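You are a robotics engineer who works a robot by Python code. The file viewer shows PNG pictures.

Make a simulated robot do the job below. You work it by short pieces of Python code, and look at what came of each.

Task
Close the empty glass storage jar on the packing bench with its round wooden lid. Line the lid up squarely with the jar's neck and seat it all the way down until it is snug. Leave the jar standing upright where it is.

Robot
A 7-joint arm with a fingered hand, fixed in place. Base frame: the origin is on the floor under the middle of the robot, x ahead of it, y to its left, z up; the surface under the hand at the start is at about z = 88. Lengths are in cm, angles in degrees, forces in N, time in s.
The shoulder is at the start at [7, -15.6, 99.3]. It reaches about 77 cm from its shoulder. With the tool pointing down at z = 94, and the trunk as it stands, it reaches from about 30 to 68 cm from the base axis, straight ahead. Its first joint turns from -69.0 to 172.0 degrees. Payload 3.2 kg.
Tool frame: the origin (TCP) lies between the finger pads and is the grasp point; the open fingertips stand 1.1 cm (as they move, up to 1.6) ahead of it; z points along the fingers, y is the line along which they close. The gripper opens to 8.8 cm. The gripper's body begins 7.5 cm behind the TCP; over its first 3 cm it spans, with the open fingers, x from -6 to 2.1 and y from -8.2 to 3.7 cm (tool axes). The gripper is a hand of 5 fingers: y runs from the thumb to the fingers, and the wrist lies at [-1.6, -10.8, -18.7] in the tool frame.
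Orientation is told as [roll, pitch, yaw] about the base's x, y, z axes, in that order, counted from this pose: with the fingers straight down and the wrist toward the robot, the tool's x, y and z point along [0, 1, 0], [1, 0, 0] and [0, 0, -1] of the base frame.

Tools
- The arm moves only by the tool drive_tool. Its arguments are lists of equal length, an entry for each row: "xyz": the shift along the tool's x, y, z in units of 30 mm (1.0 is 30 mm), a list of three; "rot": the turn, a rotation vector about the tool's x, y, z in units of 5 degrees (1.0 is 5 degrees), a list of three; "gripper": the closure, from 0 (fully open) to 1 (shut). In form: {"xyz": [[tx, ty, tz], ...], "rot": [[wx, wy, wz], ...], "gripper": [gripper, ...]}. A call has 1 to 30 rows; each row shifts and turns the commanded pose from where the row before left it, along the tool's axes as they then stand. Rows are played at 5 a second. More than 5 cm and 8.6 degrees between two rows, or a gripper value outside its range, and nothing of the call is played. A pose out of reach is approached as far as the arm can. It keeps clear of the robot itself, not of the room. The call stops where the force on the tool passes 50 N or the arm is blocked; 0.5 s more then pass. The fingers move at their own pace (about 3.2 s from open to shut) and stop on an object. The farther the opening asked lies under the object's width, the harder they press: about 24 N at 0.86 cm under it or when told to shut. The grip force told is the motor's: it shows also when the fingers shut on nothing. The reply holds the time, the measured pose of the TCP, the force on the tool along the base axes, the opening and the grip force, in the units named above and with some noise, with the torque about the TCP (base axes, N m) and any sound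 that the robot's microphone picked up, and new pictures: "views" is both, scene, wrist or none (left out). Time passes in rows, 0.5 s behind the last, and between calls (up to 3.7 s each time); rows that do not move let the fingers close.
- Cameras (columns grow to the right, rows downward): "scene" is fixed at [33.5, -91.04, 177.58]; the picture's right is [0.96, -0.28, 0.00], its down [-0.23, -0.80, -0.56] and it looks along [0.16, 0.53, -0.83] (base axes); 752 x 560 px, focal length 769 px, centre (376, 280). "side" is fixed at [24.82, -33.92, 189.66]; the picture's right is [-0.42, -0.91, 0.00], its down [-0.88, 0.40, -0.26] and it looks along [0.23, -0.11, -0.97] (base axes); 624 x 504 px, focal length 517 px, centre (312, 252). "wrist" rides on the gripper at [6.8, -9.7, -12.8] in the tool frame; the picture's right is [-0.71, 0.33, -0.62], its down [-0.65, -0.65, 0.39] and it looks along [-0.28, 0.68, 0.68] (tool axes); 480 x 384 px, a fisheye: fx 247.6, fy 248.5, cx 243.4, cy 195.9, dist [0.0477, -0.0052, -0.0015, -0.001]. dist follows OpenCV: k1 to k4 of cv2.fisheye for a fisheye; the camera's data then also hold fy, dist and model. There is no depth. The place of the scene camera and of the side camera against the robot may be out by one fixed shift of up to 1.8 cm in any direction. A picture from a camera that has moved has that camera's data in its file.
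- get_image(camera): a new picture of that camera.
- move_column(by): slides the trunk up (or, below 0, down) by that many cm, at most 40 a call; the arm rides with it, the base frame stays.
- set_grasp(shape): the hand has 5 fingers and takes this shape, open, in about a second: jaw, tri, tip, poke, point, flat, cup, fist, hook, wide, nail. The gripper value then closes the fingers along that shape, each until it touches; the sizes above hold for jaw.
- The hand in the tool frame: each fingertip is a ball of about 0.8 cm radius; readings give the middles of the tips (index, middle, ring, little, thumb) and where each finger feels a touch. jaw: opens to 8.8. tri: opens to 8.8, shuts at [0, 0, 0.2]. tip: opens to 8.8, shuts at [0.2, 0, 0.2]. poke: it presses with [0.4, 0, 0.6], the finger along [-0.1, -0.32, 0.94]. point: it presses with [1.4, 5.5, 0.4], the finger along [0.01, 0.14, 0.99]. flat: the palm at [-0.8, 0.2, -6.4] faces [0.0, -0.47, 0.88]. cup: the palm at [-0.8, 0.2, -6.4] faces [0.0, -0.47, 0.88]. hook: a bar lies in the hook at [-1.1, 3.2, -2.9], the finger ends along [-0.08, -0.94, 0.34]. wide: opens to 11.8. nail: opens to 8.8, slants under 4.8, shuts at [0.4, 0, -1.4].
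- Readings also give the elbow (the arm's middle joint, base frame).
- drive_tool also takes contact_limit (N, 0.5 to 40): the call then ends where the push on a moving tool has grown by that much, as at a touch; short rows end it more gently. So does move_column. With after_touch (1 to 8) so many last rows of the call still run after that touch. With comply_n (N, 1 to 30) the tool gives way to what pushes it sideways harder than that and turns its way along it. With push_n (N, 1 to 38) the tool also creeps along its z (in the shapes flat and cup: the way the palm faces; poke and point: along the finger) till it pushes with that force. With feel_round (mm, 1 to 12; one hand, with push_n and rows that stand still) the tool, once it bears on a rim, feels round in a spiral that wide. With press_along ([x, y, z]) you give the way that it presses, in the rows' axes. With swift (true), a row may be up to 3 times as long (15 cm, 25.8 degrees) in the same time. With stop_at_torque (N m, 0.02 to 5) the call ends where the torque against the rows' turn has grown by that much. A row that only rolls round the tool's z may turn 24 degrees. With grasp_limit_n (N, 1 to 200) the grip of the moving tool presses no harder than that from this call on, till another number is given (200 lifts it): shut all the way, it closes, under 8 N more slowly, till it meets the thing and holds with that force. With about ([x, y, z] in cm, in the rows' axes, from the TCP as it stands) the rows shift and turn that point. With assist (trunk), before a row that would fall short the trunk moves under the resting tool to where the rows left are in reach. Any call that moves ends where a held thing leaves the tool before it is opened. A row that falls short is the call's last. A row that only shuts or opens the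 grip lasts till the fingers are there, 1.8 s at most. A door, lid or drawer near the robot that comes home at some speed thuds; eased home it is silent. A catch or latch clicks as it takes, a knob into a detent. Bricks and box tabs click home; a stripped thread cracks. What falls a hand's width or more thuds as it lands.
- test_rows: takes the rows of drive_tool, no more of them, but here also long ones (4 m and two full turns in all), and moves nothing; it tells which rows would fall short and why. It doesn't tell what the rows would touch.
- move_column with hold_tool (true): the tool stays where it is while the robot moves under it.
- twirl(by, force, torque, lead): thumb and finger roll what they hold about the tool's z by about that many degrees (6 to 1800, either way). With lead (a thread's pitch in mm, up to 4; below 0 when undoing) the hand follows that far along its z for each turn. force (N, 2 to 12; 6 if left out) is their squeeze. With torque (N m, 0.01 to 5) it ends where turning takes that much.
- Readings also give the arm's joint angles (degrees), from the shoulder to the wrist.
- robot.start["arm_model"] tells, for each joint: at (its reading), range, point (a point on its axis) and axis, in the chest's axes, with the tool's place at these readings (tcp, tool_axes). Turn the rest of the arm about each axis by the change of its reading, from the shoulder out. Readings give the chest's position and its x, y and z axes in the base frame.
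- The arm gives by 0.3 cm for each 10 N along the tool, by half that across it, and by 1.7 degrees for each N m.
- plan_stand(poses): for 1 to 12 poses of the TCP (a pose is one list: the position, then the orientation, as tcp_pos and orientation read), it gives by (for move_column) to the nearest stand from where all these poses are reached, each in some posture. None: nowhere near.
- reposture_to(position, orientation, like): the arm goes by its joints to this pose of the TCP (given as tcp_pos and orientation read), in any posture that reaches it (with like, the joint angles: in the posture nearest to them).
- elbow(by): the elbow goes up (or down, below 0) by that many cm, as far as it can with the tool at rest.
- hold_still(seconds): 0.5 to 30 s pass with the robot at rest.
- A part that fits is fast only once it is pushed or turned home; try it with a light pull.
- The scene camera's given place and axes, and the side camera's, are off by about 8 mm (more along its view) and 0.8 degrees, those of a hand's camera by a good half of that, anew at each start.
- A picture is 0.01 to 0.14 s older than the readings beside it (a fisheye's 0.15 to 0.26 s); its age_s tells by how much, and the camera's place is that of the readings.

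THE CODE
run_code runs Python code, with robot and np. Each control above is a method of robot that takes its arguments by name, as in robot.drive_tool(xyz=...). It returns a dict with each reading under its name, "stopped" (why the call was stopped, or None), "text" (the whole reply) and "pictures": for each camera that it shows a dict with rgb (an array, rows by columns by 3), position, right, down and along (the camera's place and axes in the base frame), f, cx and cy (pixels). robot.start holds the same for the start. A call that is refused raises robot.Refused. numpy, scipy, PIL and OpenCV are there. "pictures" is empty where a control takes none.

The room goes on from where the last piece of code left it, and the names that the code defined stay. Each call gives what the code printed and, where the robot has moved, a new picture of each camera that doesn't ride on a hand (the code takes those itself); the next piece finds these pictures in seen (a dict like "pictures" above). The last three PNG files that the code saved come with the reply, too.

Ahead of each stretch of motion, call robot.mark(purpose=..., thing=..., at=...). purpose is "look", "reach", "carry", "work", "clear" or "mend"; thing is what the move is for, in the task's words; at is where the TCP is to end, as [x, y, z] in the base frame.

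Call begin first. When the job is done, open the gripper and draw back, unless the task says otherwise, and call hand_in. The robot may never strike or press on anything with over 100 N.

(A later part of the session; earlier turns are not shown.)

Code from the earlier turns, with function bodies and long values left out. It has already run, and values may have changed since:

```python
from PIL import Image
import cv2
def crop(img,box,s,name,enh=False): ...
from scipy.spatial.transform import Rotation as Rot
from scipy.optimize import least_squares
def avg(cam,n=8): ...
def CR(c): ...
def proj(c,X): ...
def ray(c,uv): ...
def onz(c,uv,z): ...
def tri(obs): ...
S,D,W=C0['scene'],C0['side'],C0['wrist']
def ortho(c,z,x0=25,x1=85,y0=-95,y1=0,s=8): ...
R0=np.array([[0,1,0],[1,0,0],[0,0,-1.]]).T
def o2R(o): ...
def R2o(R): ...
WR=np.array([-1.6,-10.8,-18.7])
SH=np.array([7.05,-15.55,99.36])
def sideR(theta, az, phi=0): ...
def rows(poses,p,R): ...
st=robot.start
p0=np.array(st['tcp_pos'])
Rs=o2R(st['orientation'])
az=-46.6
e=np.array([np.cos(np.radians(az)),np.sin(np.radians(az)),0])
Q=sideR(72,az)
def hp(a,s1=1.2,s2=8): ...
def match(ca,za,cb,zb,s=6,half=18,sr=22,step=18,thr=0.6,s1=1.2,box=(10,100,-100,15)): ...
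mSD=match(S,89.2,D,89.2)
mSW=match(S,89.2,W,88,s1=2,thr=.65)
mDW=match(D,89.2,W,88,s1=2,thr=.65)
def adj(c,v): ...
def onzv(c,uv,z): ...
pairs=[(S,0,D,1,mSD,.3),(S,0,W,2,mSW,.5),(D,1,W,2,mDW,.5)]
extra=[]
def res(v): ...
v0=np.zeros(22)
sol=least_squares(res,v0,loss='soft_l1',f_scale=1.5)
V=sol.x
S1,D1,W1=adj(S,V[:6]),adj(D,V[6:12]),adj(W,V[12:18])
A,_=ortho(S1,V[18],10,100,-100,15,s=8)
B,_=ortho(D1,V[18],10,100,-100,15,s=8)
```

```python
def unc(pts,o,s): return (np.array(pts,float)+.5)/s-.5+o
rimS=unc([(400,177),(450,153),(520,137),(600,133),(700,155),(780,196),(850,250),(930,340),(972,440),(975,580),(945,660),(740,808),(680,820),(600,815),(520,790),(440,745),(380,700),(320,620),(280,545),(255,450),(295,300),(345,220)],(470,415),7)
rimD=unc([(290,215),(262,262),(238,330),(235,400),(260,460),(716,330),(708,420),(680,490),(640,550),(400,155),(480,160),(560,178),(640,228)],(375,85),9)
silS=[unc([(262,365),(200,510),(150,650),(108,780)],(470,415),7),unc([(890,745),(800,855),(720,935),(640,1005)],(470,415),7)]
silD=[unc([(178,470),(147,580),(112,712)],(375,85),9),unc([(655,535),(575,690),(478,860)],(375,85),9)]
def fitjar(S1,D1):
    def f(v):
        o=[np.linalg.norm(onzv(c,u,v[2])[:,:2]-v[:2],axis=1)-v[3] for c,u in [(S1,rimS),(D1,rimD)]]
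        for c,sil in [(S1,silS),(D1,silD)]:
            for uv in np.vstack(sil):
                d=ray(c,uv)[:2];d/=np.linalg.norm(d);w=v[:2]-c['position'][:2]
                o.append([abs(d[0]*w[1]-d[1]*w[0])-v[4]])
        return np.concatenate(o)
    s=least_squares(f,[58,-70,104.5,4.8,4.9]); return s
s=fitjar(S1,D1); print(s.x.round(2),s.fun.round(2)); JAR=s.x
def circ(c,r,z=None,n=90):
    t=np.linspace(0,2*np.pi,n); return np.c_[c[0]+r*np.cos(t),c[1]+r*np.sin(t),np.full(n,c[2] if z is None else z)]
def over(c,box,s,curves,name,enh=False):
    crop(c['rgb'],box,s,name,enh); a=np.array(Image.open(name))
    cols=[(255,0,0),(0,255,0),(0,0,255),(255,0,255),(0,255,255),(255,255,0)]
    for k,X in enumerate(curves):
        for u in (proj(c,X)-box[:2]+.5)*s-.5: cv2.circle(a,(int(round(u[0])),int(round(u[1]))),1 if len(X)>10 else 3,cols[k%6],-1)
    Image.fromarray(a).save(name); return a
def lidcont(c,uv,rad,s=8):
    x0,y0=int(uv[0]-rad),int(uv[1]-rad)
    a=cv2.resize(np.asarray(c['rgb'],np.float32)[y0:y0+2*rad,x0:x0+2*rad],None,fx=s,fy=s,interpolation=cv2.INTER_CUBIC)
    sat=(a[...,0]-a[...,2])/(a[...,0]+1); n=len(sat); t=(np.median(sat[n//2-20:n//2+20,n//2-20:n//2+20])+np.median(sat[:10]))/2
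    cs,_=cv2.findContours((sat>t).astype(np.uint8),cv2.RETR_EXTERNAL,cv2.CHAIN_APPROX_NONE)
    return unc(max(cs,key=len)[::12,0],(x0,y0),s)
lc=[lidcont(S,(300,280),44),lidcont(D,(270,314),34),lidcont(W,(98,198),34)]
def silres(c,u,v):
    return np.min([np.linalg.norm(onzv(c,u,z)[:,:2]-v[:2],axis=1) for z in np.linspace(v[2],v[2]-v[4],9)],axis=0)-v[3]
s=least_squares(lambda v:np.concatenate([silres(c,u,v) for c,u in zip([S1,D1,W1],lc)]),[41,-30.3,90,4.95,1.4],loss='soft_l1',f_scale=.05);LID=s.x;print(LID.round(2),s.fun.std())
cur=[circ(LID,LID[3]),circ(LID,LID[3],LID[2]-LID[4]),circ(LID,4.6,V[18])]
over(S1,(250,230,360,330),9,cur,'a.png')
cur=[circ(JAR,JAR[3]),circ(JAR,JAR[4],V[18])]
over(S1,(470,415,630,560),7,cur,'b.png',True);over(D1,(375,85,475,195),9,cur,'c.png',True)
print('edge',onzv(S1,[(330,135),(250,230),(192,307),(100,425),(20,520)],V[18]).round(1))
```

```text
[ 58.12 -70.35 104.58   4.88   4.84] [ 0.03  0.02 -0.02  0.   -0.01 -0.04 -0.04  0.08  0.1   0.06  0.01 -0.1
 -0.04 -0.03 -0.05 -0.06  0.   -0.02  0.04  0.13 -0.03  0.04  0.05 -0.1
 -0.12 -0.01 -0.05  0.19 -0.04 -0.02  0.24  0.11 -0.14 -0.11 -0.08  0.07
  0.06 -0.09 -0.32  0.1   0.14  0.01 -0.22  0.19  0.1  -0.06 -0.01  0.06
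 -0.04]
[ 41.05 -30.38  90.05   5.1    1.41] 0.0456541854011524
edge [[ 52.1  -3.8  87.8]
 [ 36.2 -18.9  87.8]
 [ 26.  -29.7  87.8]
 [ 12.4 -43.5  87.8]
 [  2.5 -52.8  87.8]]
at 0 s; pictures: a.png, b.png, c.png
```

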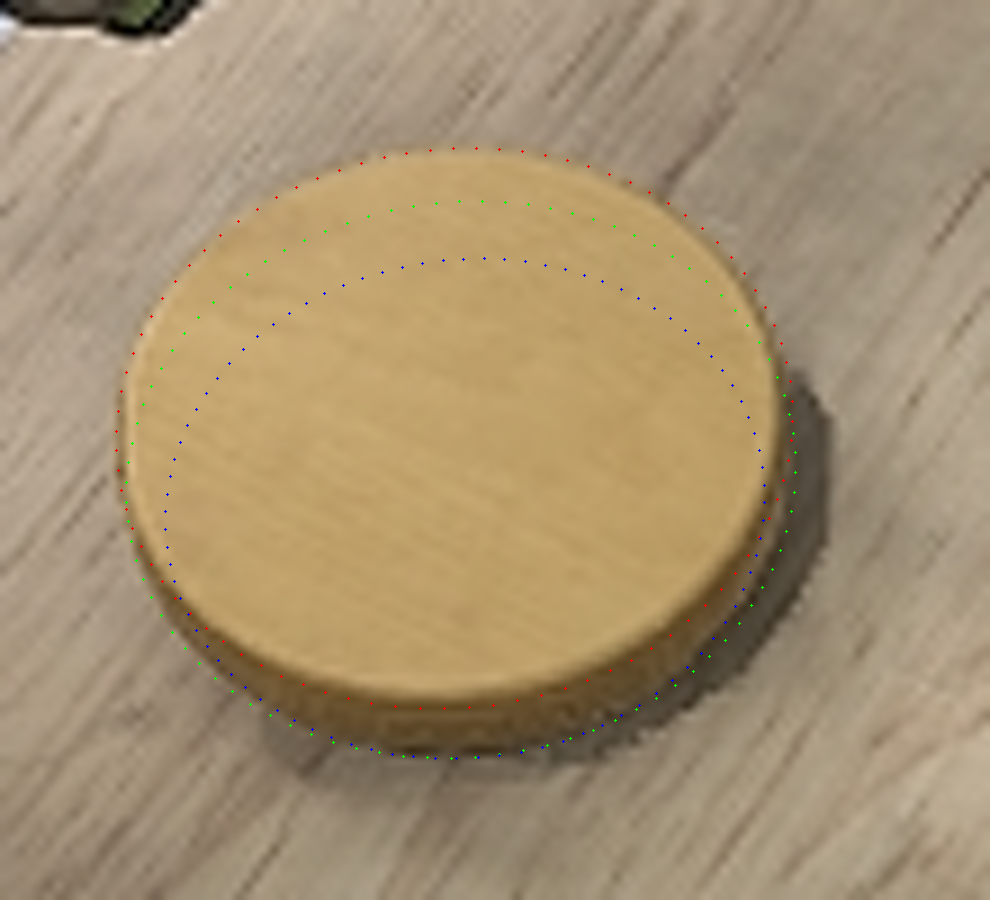

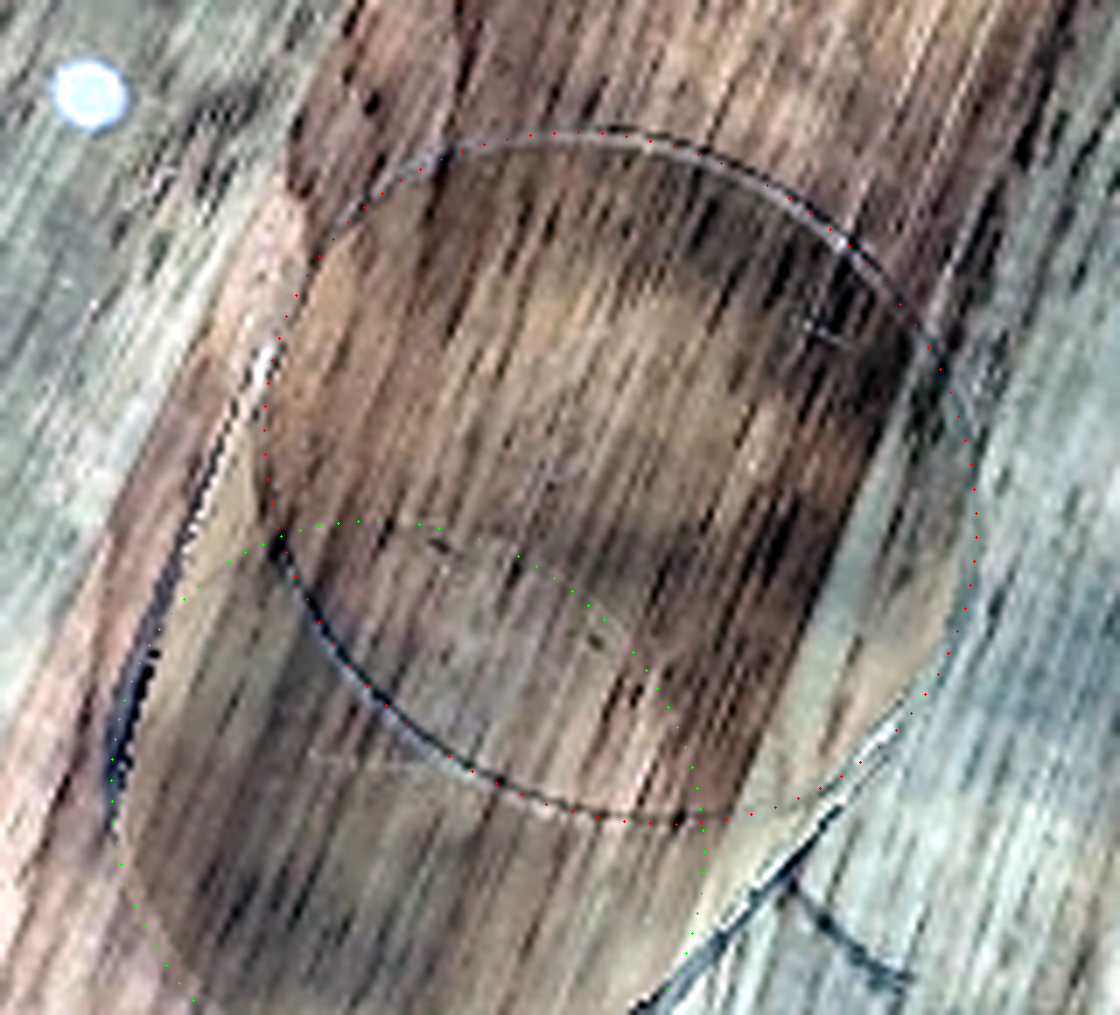

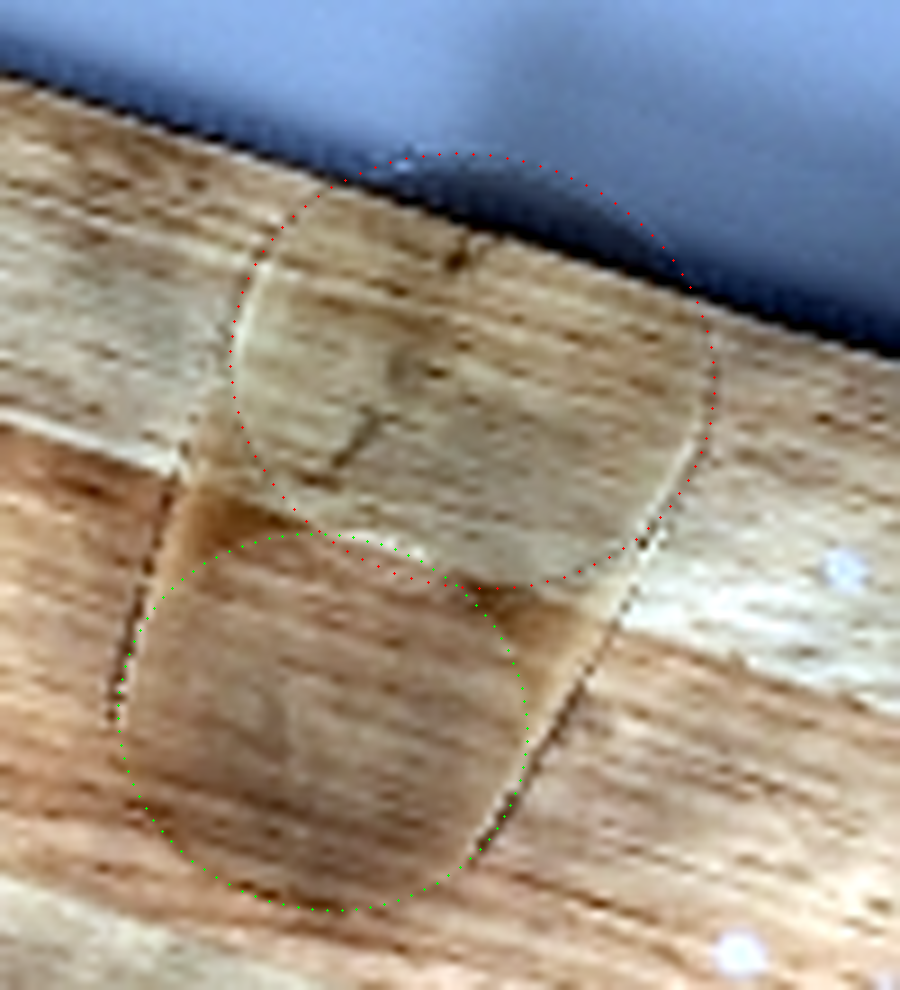

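```python
def gripR(theta,az,a,b):
    # a: thumb tip, b: index tip (tool frame); their line is level, fingers lean theta from vertical
    a=np.array(a,float);b=np.array(b,float);l=(b-a)/np.linalg.norm(b-a)
    z=np.array([0,0,1.]);z-=l*(z@l);z/=np.linalg.norm(z);x=np.cross(l,z)
    g=np.sin(np.radians(theta))*x+np.cos(np.radians(theta))*z
    m=(a+b)/2;h=m-WR;h-=g*(h@g);L=np.linalg.norm(h);h/=L
    e=np.array([np.cos(np.radians(az)),np.sin(np.radians(az)),0]);G=np.array([0,0,-1.])
    return np.c_[e,G,np.cross(e,G)]@np.c_[h,g,np.cross(h,g)].T,m,L
def path(p,R,q,Q,n,ease=True):
    rv=Rot.from_matrix(R.T@Q).as_rotvec(); t=np.arange(1,n+1)/n
    if ease: t=0.5*t+0.5*(3*t**2-2*t**3)
    return [(p+(np.array(q)-p)*s,R@Rot.from_rotvec(rv*s).as_matrix()) for s in t]
Q,m,L=gripR(73,-46,[0,-5.9,0],[.9,5.8,-.3]); print(R2o(Q),L,Q@(WR-m),Q@(np.array([6.8,-9.7,-12.8])-m))
dz=np.array([0,0,-13.])
g=np.r_[LID[:2],89.45]-Q@m; j=np.r_[JAR[:2],105.3]-Q@m
ps=[(p0+dz,Rs)]+path(p0+dz,Rs,g+[0,0,9]+dz,Q,12)+[(g+dz,Q),(g+dz+[0,0,8],Q),((g+j)/2+dz+[0,0,12],Q),(j+dz+[0,0,4],Q),(j+dz,Q)]
x,r_=rows(ps,p0,Rs); print(robot.test_rows(xyz=x,rot=r_,gripper=[0]*len(x))['text'])
tips=np.array(st['fingertips'])@Rs.T+p0
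over(S1,(60,90,300,260),4,[tips,W1['position'][None]],'a.png')
over(D1,(300,230,500,430),5,[tips,W1['position'][None]],'b.png')
over(W1,(160,110,400,340),4,[tips],'c.png');
```

```text
[-72.96757613  -3.77824585  10.79903284] 20.479003362210513 [-14.2259111   14.73136219   6.66917696] [-11.920049    11.93309001  -2.99688081]
would fall short: row 4, 7, 8, 9, 10, 11, 12, 13, 14, 15, 16 (row 4: the arm would meet the robot's body; short by 1.1 cm and 3.0 degrees; another posture of the arm reaches the last pose; with assist the robot looks for a place from which the rows are in reach)
fingertips at the last pose, as now bent (base frame): [[63.1, -69.2, 92.3], [63.3, -70.2, 94.0], [63.1, -70.3, 95.8], [62.4, -69.2, 98.0], [53.0, -71.7, 92.3]]
at 0 s; pictures: scene, side, a.png, b.png, c.png
```

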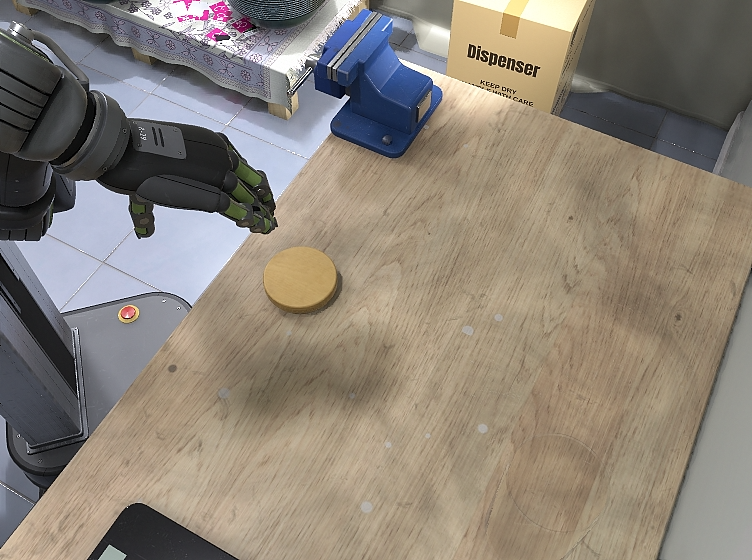

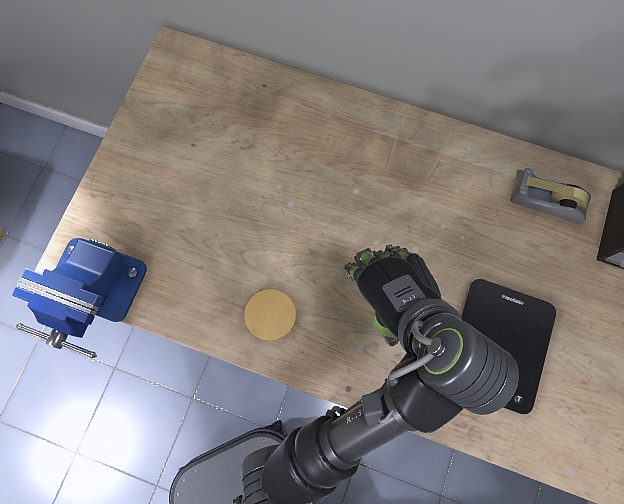

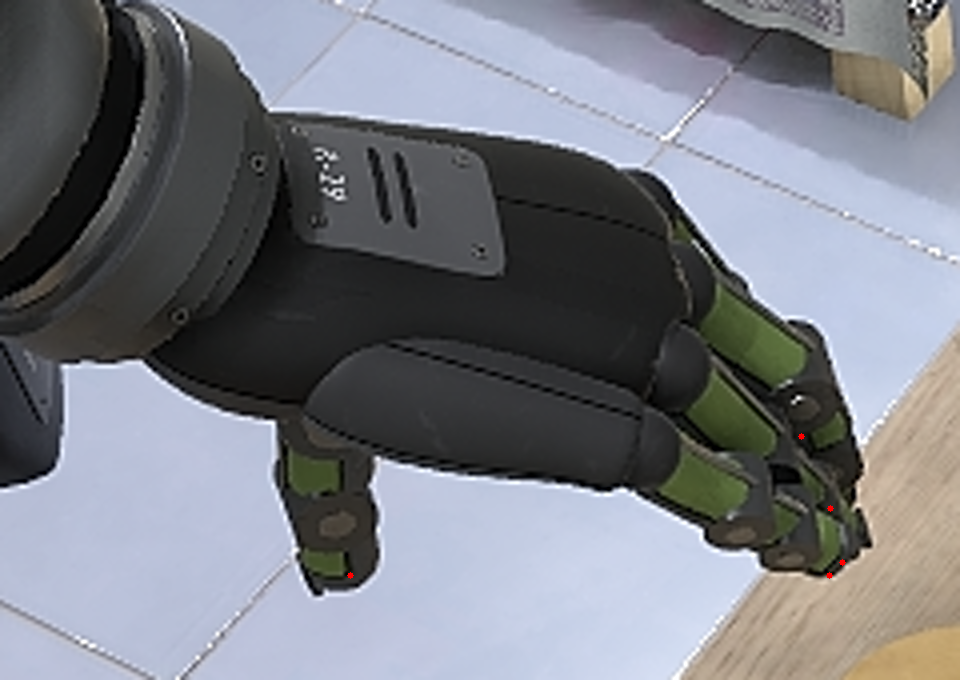

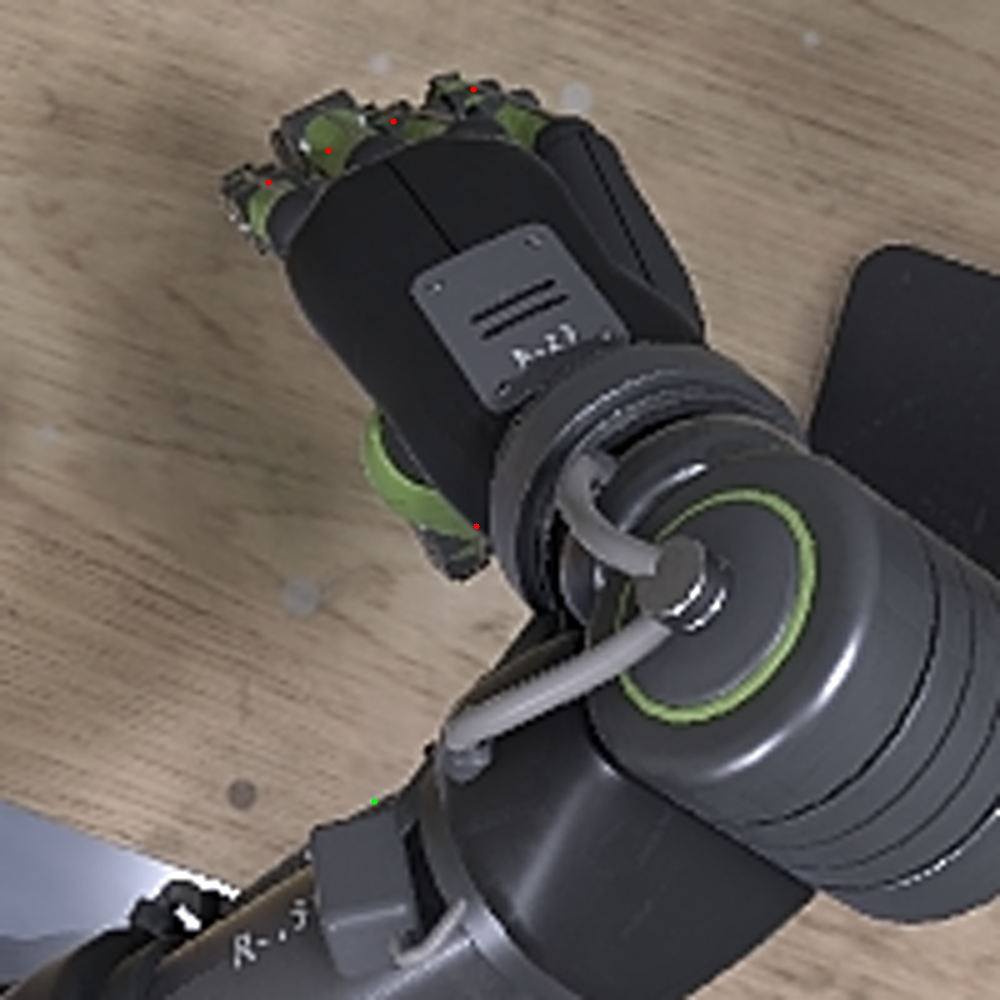

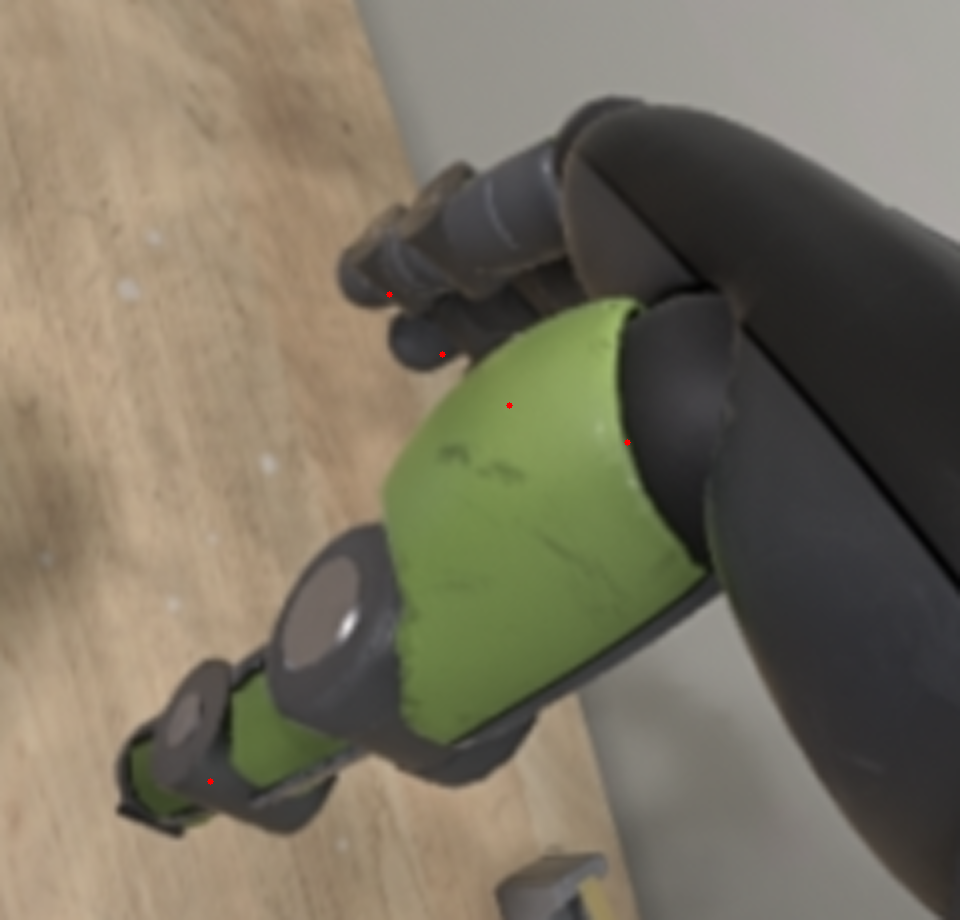

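```python
extra=[(W,2,tips[0],unc([(366,275)],(160,110),4)[0],1.),(W,2,tips[1],unc([(419,340)],(160,110),4)[0],1.),(W,2,tips[4],unc([(163,782)],(160,110),4)[0],2.),(S,0,tips[4],unc([(340,563)],(60,90),4)[0],2.)]
sol=least_squares(res,V,loss='soft_l1',f_scale=3); V=sol.x; np.set_printoptions(suppress=True,linewidth=150); print(V.round(2))
S1,D1,W1=adj(S,V[:6]),adj(D,V[6:12]),adj(W,V[12:18]); JAR=fitjar(S1,D1).x
fitlid=lambda: least_squares(lambda v:np.concatenate([silres(c,u,v) for c,u in zip([S1,D1,W1],lc)]),[41,-30.3,90,4.95,1.4],loss='soft_l1',f_scale=.05).x
LID=fitlid(); print(JAR.round(2),LID.round(2))
AM=st['arm_model']; AP=np.array(AM['point']); AX=np.array(AM['axis']); AX/=np.linalg.norm(AX,axis=1)[:,None]; RG=np.array(AM['range'])
def fk(q):
    R=np.eye(3);t=np.zeros(3);pts=[]
    for i in range(7):
        pts.append(R@AP[i]+t)
        Ri=Rot.from_rotvec(AX[i]*(q[i]-AM['at'][i]),degrees=True).as_matrix()
        t=t+R@(AP[i]-Ri@AP[i]);R=R@Ri
    return R@AM['tcp']+t,R@np.array(AM['tool_axes']).T,np.array(pts)
CA=np.array(st['chest axes'])
def iks(p,Q,cz,n=60,seed=0):
    cp=np.array([.06,-.11,cz]);rng=np.random.default_rng(seed);out=[]
    def f(q):
        a,R,_=fk(q);return np.r_[a-CA@(p-cp),Rot.from_matrix(R.T@CA@Q).as_rotvec()*20]
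    for i in range(n):
        s=least_squares(f,rng.uniform(RG[:,0],RG[:,1]),bounds=(RG[:,0],RG[:,1]),max_nfev=60)
        if s.cost<1e-3: out.append(np.r_[s.x,fk(s.x)[2][3]+cp])
    out=np.array(out); return out[np.argsort(out[:,0])] if len(out) else out
for az in (-46,-62):
    Q,m,L=gripR(73,az,[0,-5.9,0],[.9,5.8,-.3]); print('lid',az); print(iks(np.r_[LID[:2],89.45]-Q@m,Q,112.4,30).round(0))
Q,m,L=gripR(73,-47,[0,-5.9,0],[.9,5.8,-.3]); print('jar'); print(iks(np.r_[JAR[:2],105.3]-Q@m,Q,112.4,30).round(0))
```

```text
[-0.39 -0.82  1.39 -0.09  0.65 -0.08 -0.95  0.81  0.19  0.1  -0.19  0.13  0.67  0.28  0.3  -0.38 -0.22 -0.13 87.97 -0.12  1.09 -0.36]
[ 58.16 -70.87 104.7    4.86   4.82] [ 41.19 -31.04  90.22   5.08   1.4 ]
lid -46
[[  17.   80.  125.  137.  -23.   96. -148.   10.  -40.  107.]
 [  22.   81.  119.  137.  -22.   96. -147.   11.  -40.  107.]
 [ 124.   60.   14.  137.    1.  101. -119.   19.  -37.  117.]
 [ 129.  -22.   -6.  137.   47.   71.  -57.   27.   -7.  125.]
 [ 129.  -20.   -6.  137.   47.   71.  -58.   27.   -7.  125.]
 [ 131.   -2.   -2.  137. -141.  -82.  110.   28.  -15.  126.]
 [ 131.    6.   -1.  137.   35.   86.  -75.   28.  -18.  126.]
 [ 131.    9.   -0.  137.   34.   88.  -77.   27.  -19.  126.]
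 [ 152.  146.   -5.  137.  133.  -71.   -2.   -0.  -29.   93.]]
lid -62
[[  36.   67.  111.  128.  -16.  113. -150.   15.  -37.  103.]
 [  62.   69.   84.  128.   -7.  115. -141.   17.  -38.  107.]
 [  62.   69.   84.  128.   -7.  115. -141.   17.  -38.  107.]
 [  93.   63.   52.  128.    7.  115. -128.   20.  -37.  111.]
 [  94.   63.   51.  128.    7.  115. -127.   20.  -37.  112.]
 [ 106.   57.   37.  128. -164. -113.   61.   22.  -35.  115.]
 [ 108.   55.   35.  128. -162. -113.   62.   23.  -35.  115.]
 [ 112.   51.   31.  128. -158. -112.   66.   23.  -34.  117.]
 [ 129.    8.    7.  128. -124.  -87.   96.   28.  -18.  126.]
 [ 131.  -23.   -2.  128.   72.   63.  -72.   26.   -6.  125.]
 [ 131.  -21.   -1.  128.   71.   65.  -73.   27.   -7.  125.]
 [ 170.  147.  -17.  128.  129.  -93.   -1.    6.  -28.   91.]]
jar
[[  83.   62.  107.   27.   55.   14.  128.   21.  -36.  112.]
 [  85.   62.  101.   27. -123.  -14.  -50.   21.  -36.  112.]
 [  85.   62.  101.   27. -123.  -14.  -50.   21.  -36.  112.]
 [  96.   62.   71.   27. -113.  -10.  -40.   21.  -36.  113.]
 [  97.   62.   70.   27.   67.   10.  141.   21.  -36.  113.]
 [ 100.   35.  -62.   27.  -48.   16.   26.   26.  -32.  114.]
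 [ 108.   57.   33.   27.  -98.   -4.  -26.   22.  -36.  115.]
 [ 108.   41.  -32.   27.  -66.   10.    8.   25.  -33.  116.]
 [ 109.   56.   25.   27.  -94.   -2.  -23.   22.  -35.  115.]
 [ 110.   43.  -23.   27.  -72.    8.    3.   24.  -33.  116.]
 [ 111.   53.   13.   27.  162.    0.   91.   22.  -35.  115.]
 [ 111.   53.   13.   27. -163.    0.   57.   22.  -35.  115.]
 [ 111.   53.   12.   27.   61.   -0. -167.   23.  -35.  116.]
 [ 111.   53.   12.   27.   61.   -0. -167.   23.  -35.  116.]]
at 0 s; pictures: none, as the robot has not moved
```

```python
for H in (12,20):
  dz=np.array([0,0,-H])
  for az in (-46,-58):
    Q,m,L=gripR(77,az,[0,-5.9,0],[.9,5.8,-.3]); g=np.r_[LID[:2],89.6]-Q@m
    for via in ([],[(np.array([52,-45,105])+dz,Q)]):
        ps=[(p0+dz,Rs)]+via+[(g+[0,0,9]+dz,Q),(g+dz,Q)]
        x,r_=rows(ps,p0,Rs); print(H,az,len(via),round(L,2),robot.test_rows(xyz=x,rot=r_,gripper=[0]*len(x))['text'].split('\n')[0])
Q,m,L=gripR(77,-52,[0,-5.9,0],[.9,5.8,-.3]); g=np.r_[LID[:2],89.6]-Q@m
print(robot.plan_stand(poses=[list(g)+list(R2o(Q)),list(g+[0,0,9])+list(R2o(Q))])['text'])
so=iks(g+[0,0,9],Q,111.4,50); print(so.round(0))
```

```text
12 -46 0 20.84 would fall short: row 2, 3 (row 2: the arm would meet the robot's body; short by 24.1 cm and 64.0 degrees; another posture of the arm reaches the last pose; with assist the robot looks for a place from which the rows are in reach)
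12 -46 1 20.84 would fall short: row 2, 3, 4 (row 2: the arm would meet the robot's body; short by 18.2 cm and 51.0 degrees; another posture of the arm reaches the last pose; with assist the robot looks for a place from which the rows are in reach)
12 -58 0 20.84 would fall short: row 2, 3 (row 2: the arm would meet the robot's body; short by 24.2 cm and 64.0 degrees; another posture of the arm reaches the last pose; with assist the robot looks for a place from which the rows are in reach)
12 -58 1 20.84 would fall short: row 2, 3, 4 (row 2: the arm would meet the robot's body; short by 19.9 cm and 56.0 degrees; another posture of the arm reaches the last pose; with assist the robot looks for a place from which the rows are in reach)
20 -46 0 20.84 would fall short: row 2, 3 (row 2: the arm would meet the robot's body; short by 23.2 cm and 62.0 degrees; another posture of the arm reaches the last pose; with assist the robot looks for a place from which the rows are in reach)
20 -46 1 20.84 would fall short: row 2 (row 2: the arm would meet the robot's body; short by 11.6 cm and 33.0 degrees; another posture of the arm reaches the last pose; with assist the robot looks for a place from which the rows are in reach)
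20 -58 0 20.84 would fall short: row 2, 3 (row 2: the arm would meet the robot's body; short by 24.6 cm and 65.0 degrees; another posture of the arm reaches the last pose; with assist the robot looks for a place from which the rows are in reach)
20 -58 1 20.84 would fall short: row 2 (row 2: the arm would meet the robot's body; short by 12.1 cm and 35.0 degrees; another posture of the arm reaches the last pose; with assist the robot looks for a place from which the rows are in reach)
by: -20.0
[]
at 0 s; pictures: scene, side
```

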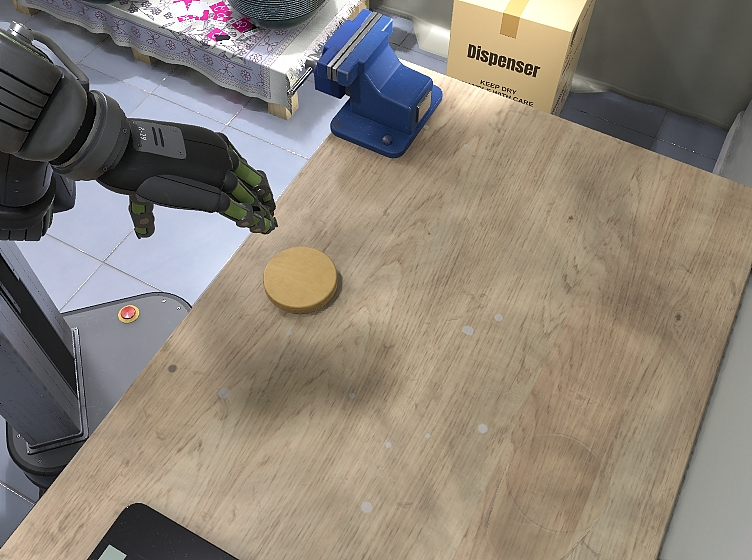

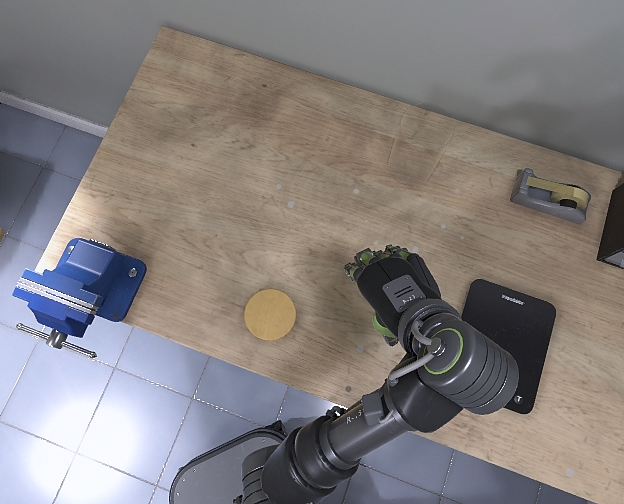

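```python
for H in (16,19):
  dz=np.array([0,0,-H])
  for az in (-46,-52):
    Q,m,L=gripR(77,az,[0,-5.9,0],[.9,5.8,-.3]); g=np.r_[LID[:2],89.6]-Q@m
    for up in (7,0):
        x,r_=rows([(g+[0,0,up]+dz,Q)],p0,Rs); print(H,az,up,robot.test_rows(xyz=x,rot=r_,gripper=[0]*len(x))['text'].split('\n')[0][60:190])
Q,m,L=gripR(77,-48,[0,-5.9,0],[.9,5.8,-.3]); g=np.r_[LID[:2],89.6]-Q@m
so=iks(g+[0,0,7],Q,115.4,60); print(so.round(0))
print(iks(g,Q,115.4,40).round(0))
```

```text
16 -46 7 's body; short by 35.0 cm and 60.0 degrees; another posture of the arm reaches the last pose; with assist the robot looks for a pl
16 -46 0 's body; short by 40.6 cm and 60.0 degrees; another posture of the arm reaches the last pose; with assist the robot looks for a pl
16 -52 7 's body; short by 34.9 cm and 60.0 degrees; another posture of the arm reaches the last pose; with assist the robot looks for a pl
16 -52 0 's body; short by 40.7 cm and 61.0 degrees; another posture of the arm reaches the last pose; with assist the robot looks for a pl
19 -46 7 's body; short by 37.2 cm and 60.0 degrees; another posture of the arm reaches the last pose; with assist the robot looks for a pl
19 -46 0 's body; short by 43.2 cm and 61.0 degrees; another posture of the arm reaches the last pose; with assist the robot looks for a pl
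19 -52 7 's body; short by 37.5 cm and 60.0 degrees; another posture of the arm reaches the last pose; with assist the robot looks for a pl
19 -52 0 's body; short by 43.3 cm and 61.0 degrees; another posture of the arm reaches the last pose; with assist the robot looks for a pl
[[   7.   79.  140.  141.  -23.   99. -157.   10.  -40.  109.]
 [  17.   81.  130.  141.  -21.  100. -155.   11.  -40.  110.]
 [  19.   81.  128.  141.  159. -100.   26.   11.  -40.  110.]
 [  30.   82.  117.  141.  -20.  101. -153.   11.  -40.  111.]
 [  35.   82.  112.  141.  -19.  101. -152.   11.  -40.  111.]
 [  37.   82.  110.  141.  161. -101.   28.   11.  -40.  111.]
 [  64.   83.   83.  141.  163. -102.   31.   12.  -40.  113.]
 [  68.   83.   78.  141.  164. -102.   32.   12.  -40.  113.]
 [  69.   83.   77.  141.  164. -102.   32.   12.  -40.  113.]
 [  82.   82.   64.  141.  -15.  102. -147.   13.  -40.  113.]
 [ 137.   42.    6.  141. -162. -102.   71.   22.  -32.  127.]
 [ 138.  -23.   -3.  141.   51.   69.  -64.   24.   -6.  131.]
 [ 138.  -22.   -3.  141.   50.   70.  -64.   24.   -6.  131.]
 [ 139.  -21.   -3.  141. -130.  -71.  115.   25.   -7.  131.]
 [ 139.  -11.   -2.  141.   46.   77.  -71.   25.  -11.  132.]
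 [ 139.  -10.   -2.  141. -134.  -77.  109.   25.  -11.  132.]
 [ 139.   -1.   -0.  141.   42.   83.  -77.   25.  -15.  132.]
 [ 139.   -3.   -1.  141. -137.  -81.  105.   25.  -14.  132.]
 [ 155.  147.   -5.  141.  132.  -75.   -9.    1.  -29.   95.]
 [ 155.  147.   -5.  141.  -48.   75.  170.    1.  -29.   95.]
 [ 156.  144.   -5.  141.  -46.   77.  172.    1.  -30.   96.]
 [ 158.  131.   -8.  141.  139.  -85.    1.    3.  -34.   99.]
 [ 170.  109.  -22.  141.  -28.   96. -163.    8.  -39.  106.]]
[[  -2.   68.  139.  130.  -37.   94. -154.    9.  -38.  104.]
 [   9.   71.  127.  130.  147.  -97.   30.   10.  -38.  106.]
 [  29.   74.  106.  130.  -29.  100. -146.   12.  -39.  108.]
 [  52.   75.   83.  130.  156. -102.   39.   14.  -39.  110.]
 [  52.   75.   82.  130.  156. -102.   39.   14.  -39.  110.]
 [  66.   74.   68.  130.  -21.  103. -138.   15.  -39.  111.]
 [  69.   74.   65.  130.  -21.  103. -137.   15.  -39.  111.]
 [ 117.   29.    9.  130.   21.  103.  -93.   28.  -27.  123.]
 [ 118.  -22.   -6.  130.   53.   76.  -59.   29.   -6.  124.]
 [ 119.   14.    4.  130.   33.   97.  -81.   29.  -21.  125.]
 [ 157.  133.  -16.  130.  130.  -80.   11.    3.  -33.   98.]]
at 0 s; pictures: scene, side
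```

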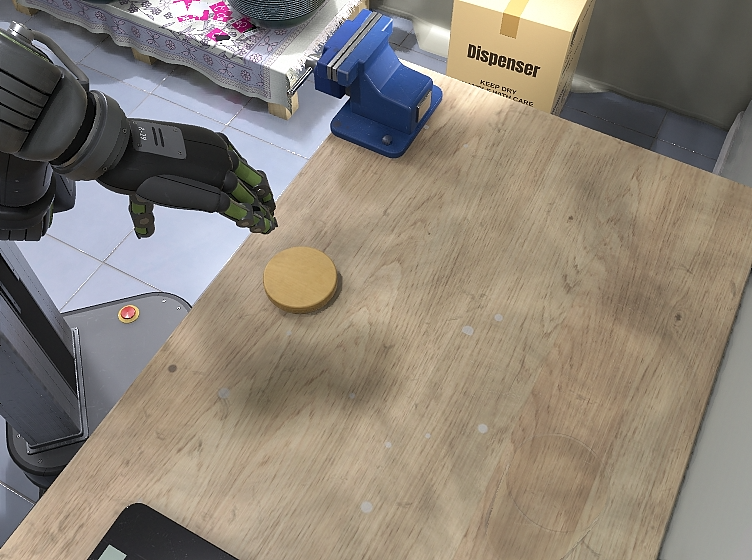

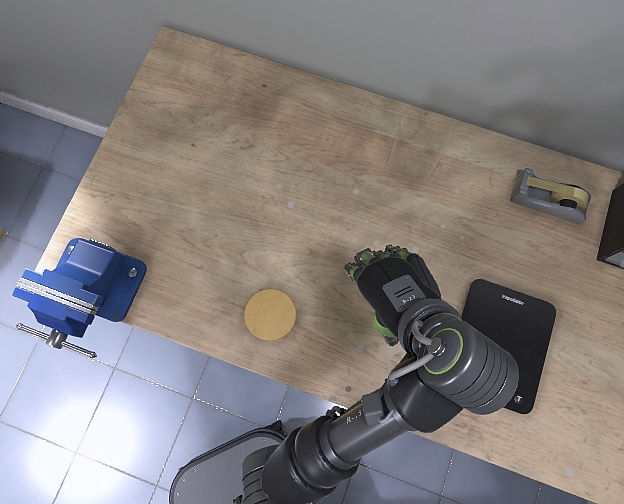

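```python
robot.mark(purpose="reach",thing="round wooden lid",at=g.round(1).tolist())
r=robot.move_column(by=16,hold_tool=True); print(r['text'])
r=robot.set_grasp(shape='wide'); print(r['text'])
q0=np.array(r['joint angles'])
for q1 in ([137,42,6,141,18,102,-109],[138,25,3,141,30,97,-95],[138,25,3,141,-150,-97,85]):
    print(q1)
    for s in np.linspace(0,1,9):
        a,R,pts=fk(q0+(np.array(q1)-q0)*s); print((a+r['chest position']).round(0),(pts[3]+r['chest position']).round(0))
```

```text
t: 2.8
tcp_pos: [31.57, -44.37, 122.87]
orientation: [0.1, 0.1, 0.1]
wrist_force: [0.0, -0.4, 0.0]
torque: [0.01, 0.05, -0.01]
gripper_width: 8.82
grasp_force: 0.1
shape: jaw
fingertips: [[0.89, 5.02, -0.08], [-1.01, 5.22, 0.28], [-2.85, 5.14, -0.08], [-4.66, 4.66, -2.06], [-0.01, -5.28, 0.17]]
joint angles: [142.6, -5.2, -98.9, 92.0, -106.2, 99.4, 90.6]
elbow: [21.74, -16.02, 135.18]
trunk travel left (down, up): [-77.9, 6.1]
chest position: [0.09, -0.08, 115.22]
chest axes: [[1.0, 0.0, -0.0002], [0.0, 1.0, 0.0015], [0.0002, -0.0015, 1.0]]
t: 3.7
tcp_pos: [31.56, -44.37, 122.92]
orientation: [0.1, 0.1, 0.1]
wrist_force: [-0.8, 1.0, 0.2]
torque: [0.01, 0.01, 0.02]
gripper_width: 11.7
grasp_force: 0.1
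shape: wide
fingertips: [[0.88, 6.39, -1.02], [-0.98, 6.63, -0.49], [-2.77, 6.09, -0.51], [-4.71, 5.55, -2.55], [0.04, -6.77, -0.38]]
joint angles: [142.7, -5.1, -98.9, 91.9, -106.2, 99.4, 90.7]
elbow: [21.74, -16.02, 135.18]
trunk travel left (down, up): [-77.9, 6.1]
chest position: [0.1, -0.08, 115.21]
chest axes: [[1.0, 0.0, -0.0002], [0.0, 1.0, 0.0016], [0.0002, -0.0016, 1.0]]
[137, 42, 6, 141, 18, 102, -109]
[ 32. -44. 123.] [ 22. -16. 135.]
[ 38. -43. 117.] [ 23. -19. 135.]
[ 43. -41. 113.] [ 23. -21. 134.]
[ 47. -40. 110.] [ 23. -23. 133.]
[ 49. -39. 108.] [ 23. -25. 132.]
[ 49. -39. 105.] [ 23. -27. 130.]
[ 47. -38. 102.] [ 23. -29. 129.]
[ 45. -35.  99.] [ 23. -30. 128.]
[ 41. -32.  97.] [ 22. -32. 127.]
[138, 25, 3, 141, 30, 97, -95]
[ 32. -44. 123.] [ 22. -16. 135.]
[ 39. -42. 118.] [ 23. -18. 135.]
[ 44. -40. 115.] [ 23. -19. 134.]
[ 49. -39. 113.] [ 24. -21. 133.]
[ 51. -39. 111.] [ 24. -22. 133.]
[ 51. -38. 108.] [ 24. -23. 132.]
[ 49. -38. 104.] [ 24. -24. 131.]
[ 45. -35. 100.] [ 24. -25. 131.]
[ 41. -32.  97.] [ 24. -26. 130.]
[138, 25, 3, 141, -150, -97, 85]
[ 32. -44. 123.] [ 22. -16. 135.]
[ 32. -50. 113.] [ 23. -18. 135.]
[ 31. -52. 104.] [ 23. -19. 134.]
[ 29. -53.  96.] [ 24. -21. 133.]
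[ 29. -52.  91.] [ 24. -22. 133.]
[ 31. -49.  88.] [ 24. -23. 132.]
[ 34. -45.  88.] [ 24. -24. 131.]
[ 38. -39.  91.] [ 24. -25. 131.]
[ 41. -32.  97.] [ 24. -26. 130.]
at 4 s; pictures: scene, side
```

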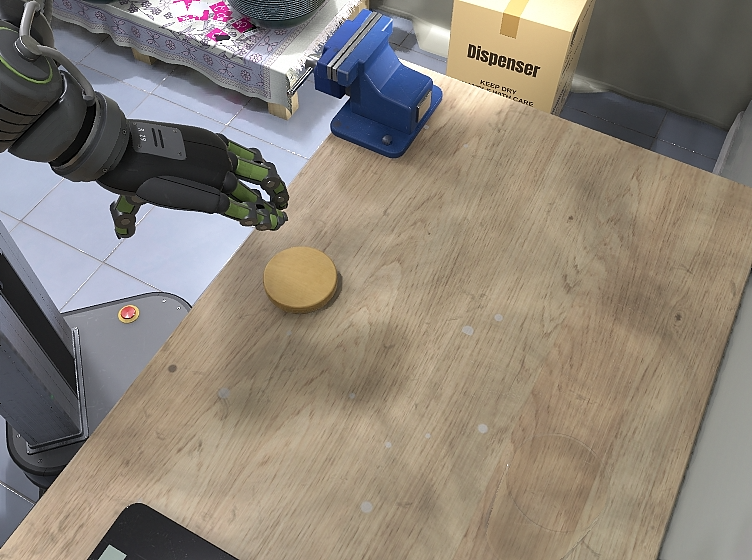

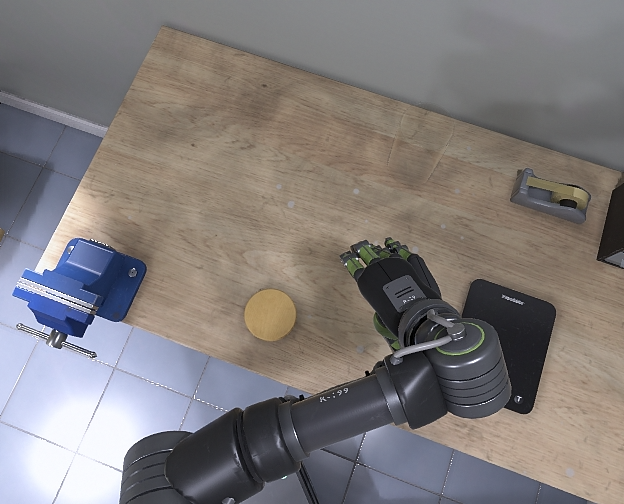

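```python
TH,IX=[0.02,-6.0,-.08],[.88,5.7,-.52]
Q,m,L=gripR(77,-48,TH,IX); g=np.r_[LID[:2],89.6]-Q@m; print(L,g,R2o(Q))
robot.mark(purpose="reach",thing="round wooden lid",at=g.round(1).tolist())
r=robot.reposture_to(position=(g+[0,0,7]).tolist(),orientation=R2o(Q).tolist(),like=[137,42,6,141,18,102,-109]); print(r['text'])
C1={k:avg(k,5) for k in ['scene','side','wrist']}; r1=r
crop(C1['wrist']['rgb'],(0,0,480,384),2,'c.png')
```

```text
20.649237632051165 [ 41.37854712 -31.40978014  89.97957994] [-76.98296657  -3.61313654   9.75935919]
t: 8.4
tcp_pos: [41.34, -31.35, 96.92]
orientation: [-76.6, -3.6, 9.6]
wrist_force: [0.6, -0.4, 0.4]
torque: [0.01, -0.03, -0.05]
gripper_width: 11.77
grasp_force: 0.1
shape: wide
fingertips: [[0.83, 6.43, -1.14], [-0.99, 6.72, -0.6], [-2.79, 6.55, -1.06], [-4.96, 6.05, -3.13], [0.04, -6.77, -0.38]]
joint angles: [138.0, 38.6, 5.9, 141.1, 20.4, 99.9, -106.5]
elbow: [22.2, -31.06, 127.71]
trunk travel left (down, up): [-77.9, 6.1]
chest position: [0.01, -0.1, 115.42]
chest axes: [[1.0, 0.0, -0.0004], [0.0, 1.0, 0.0013], [0.0004, -0.0013, 1.0]]
at 8 s; pictures: scene, side, c.png
```

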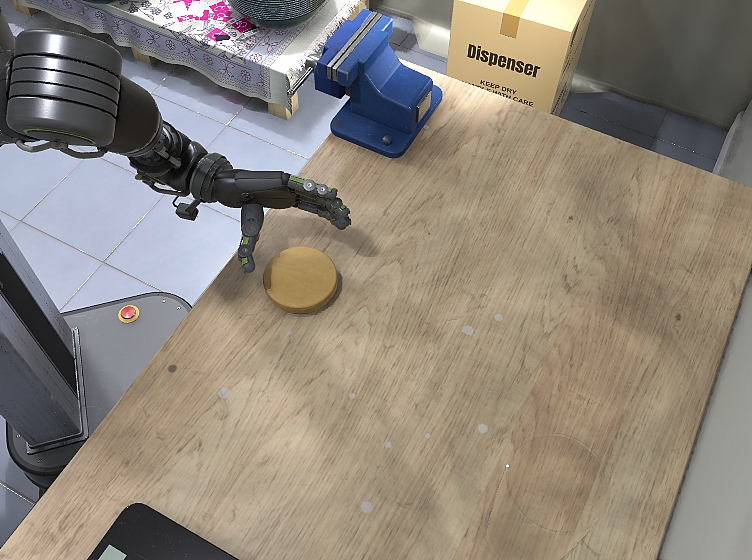

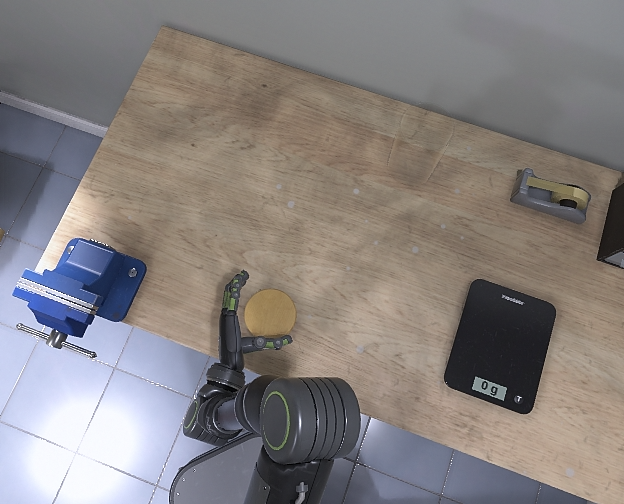

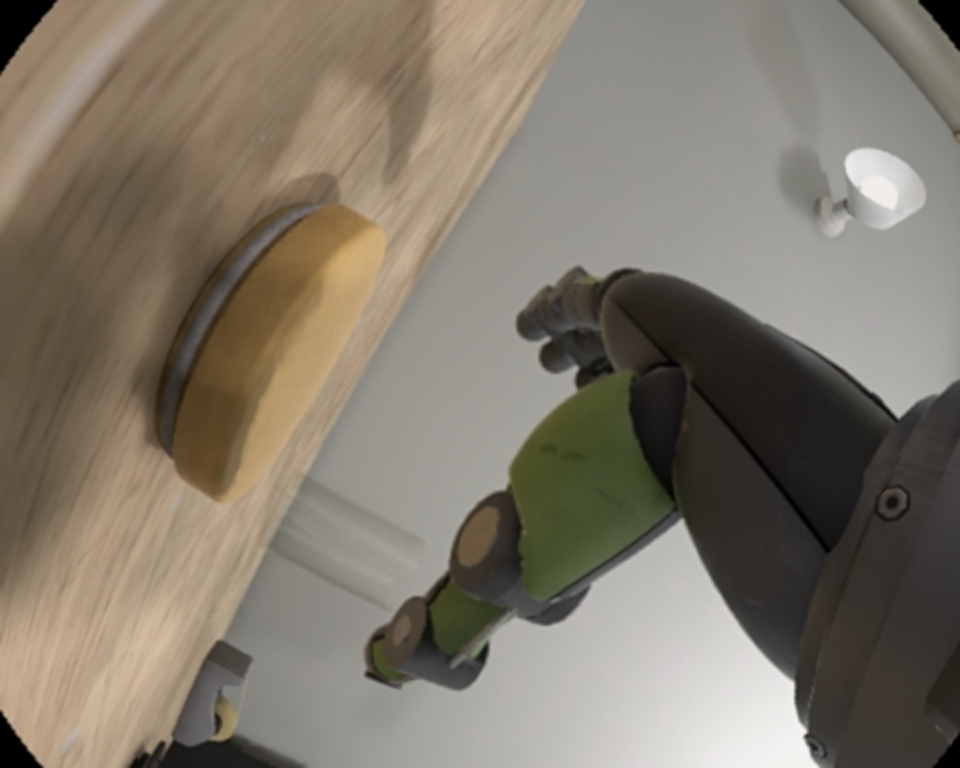

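```python
def level(c,target,f=900,w=1000,h=600):
    a=np.array(target,float)-c['position'];a/=np.linalg.norm(a);rt=np.cross(a,[0,0,1.]);rt/=np.linalg.norm(rt);dn=np.cross(a,rt)
    u,v=np.meshgrid(np.arange(w),np.arange(h));X=c['position']+a+((u.ravel()-w/2)/f)[:,None]*rt+((v.ravel()-h/2)/f)[:,None]*dn
    uv=proj(c,X).astype(np.float32).reshape(h,w,2)
    return dict(position=c['position'],right=rt,down=dn,along=a,f=f,cx=w/2,cy=h/2,rgb=cv2.remap(np.asarray(c['rgb'],np.float32),uv[...,0],uv[...,1],cv2.INTER_CUBIC).clip(0,255))
def pose(r): return np.array(r['tcp_pos']),o2R(r['orientation'])
def tipsW(r): p,R=pose(r); return np.array(r['fingertips'])@R.T+p
Wb=adj(C1['wrist'],V[12:18]); lv=level(Wb,LID[:3],1300)
over(lv,(0,0,1000,600),1,[circ(LID,LID[3]),circ(LID,LID[3],LID[2]-LID[4]),circ(LID,4.6,V[18])],'a.png')
t1=tipsW(r1); print(t1.round(2))
a=over(adj(C1['scene'],V[:6]),(160,150,370,330),4,[t1,Wb['position'][None]],'b.png')
b=over(adj(C1['side'],V[6:12]),(200,255,320,375),6,[t1],'c.png'); Image.fromarray(np.hstack([a,b])).save('b.png')
lj=level(Wb,[JAR[0],JAR[1],97],1800,700,800); over(lj,(0,0,700,800),1,[circ(JAR,JAR[3]),circ(JAR,JAR[4],V[18])],'c.png',True)
p,R=pose(r1); Qj,_,_=gripR(77,-47.3,TH,IX); j=np.r_[JAR[:2],105.4]-Qj@m
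x,r_=rows([(g,Q),(g+[0,0,5],Q),((g+j)/2+[0,0,10],Qj),(j+[0,0,4],Qj),(j,Qj)],p,R); print(robot.test_rows(xyz=x,rot=r_,gripper=[0]*len(x))['text'])
```

```text
[[ 47.48 -28.99  96.78]
 [ 47.83 -29.89  98.44]
 [ 47.54 -29.91 100.29]
 [ 46.63 -28.53 102.84]
 [ 34.61 -32.1   96.54]]
every row is in reach
fingertips at the last pose, as now bent (base frame): [[64.7, -68.7, 105.9], [64.9, -69.6, 107.6], [64.7, -69.6, 109.5], [63.7, -68.2, 111.9], [51.7, -72.1, 105.8]]
at 8 s; pictures: scene, side, a.png, b.png, c.png
```

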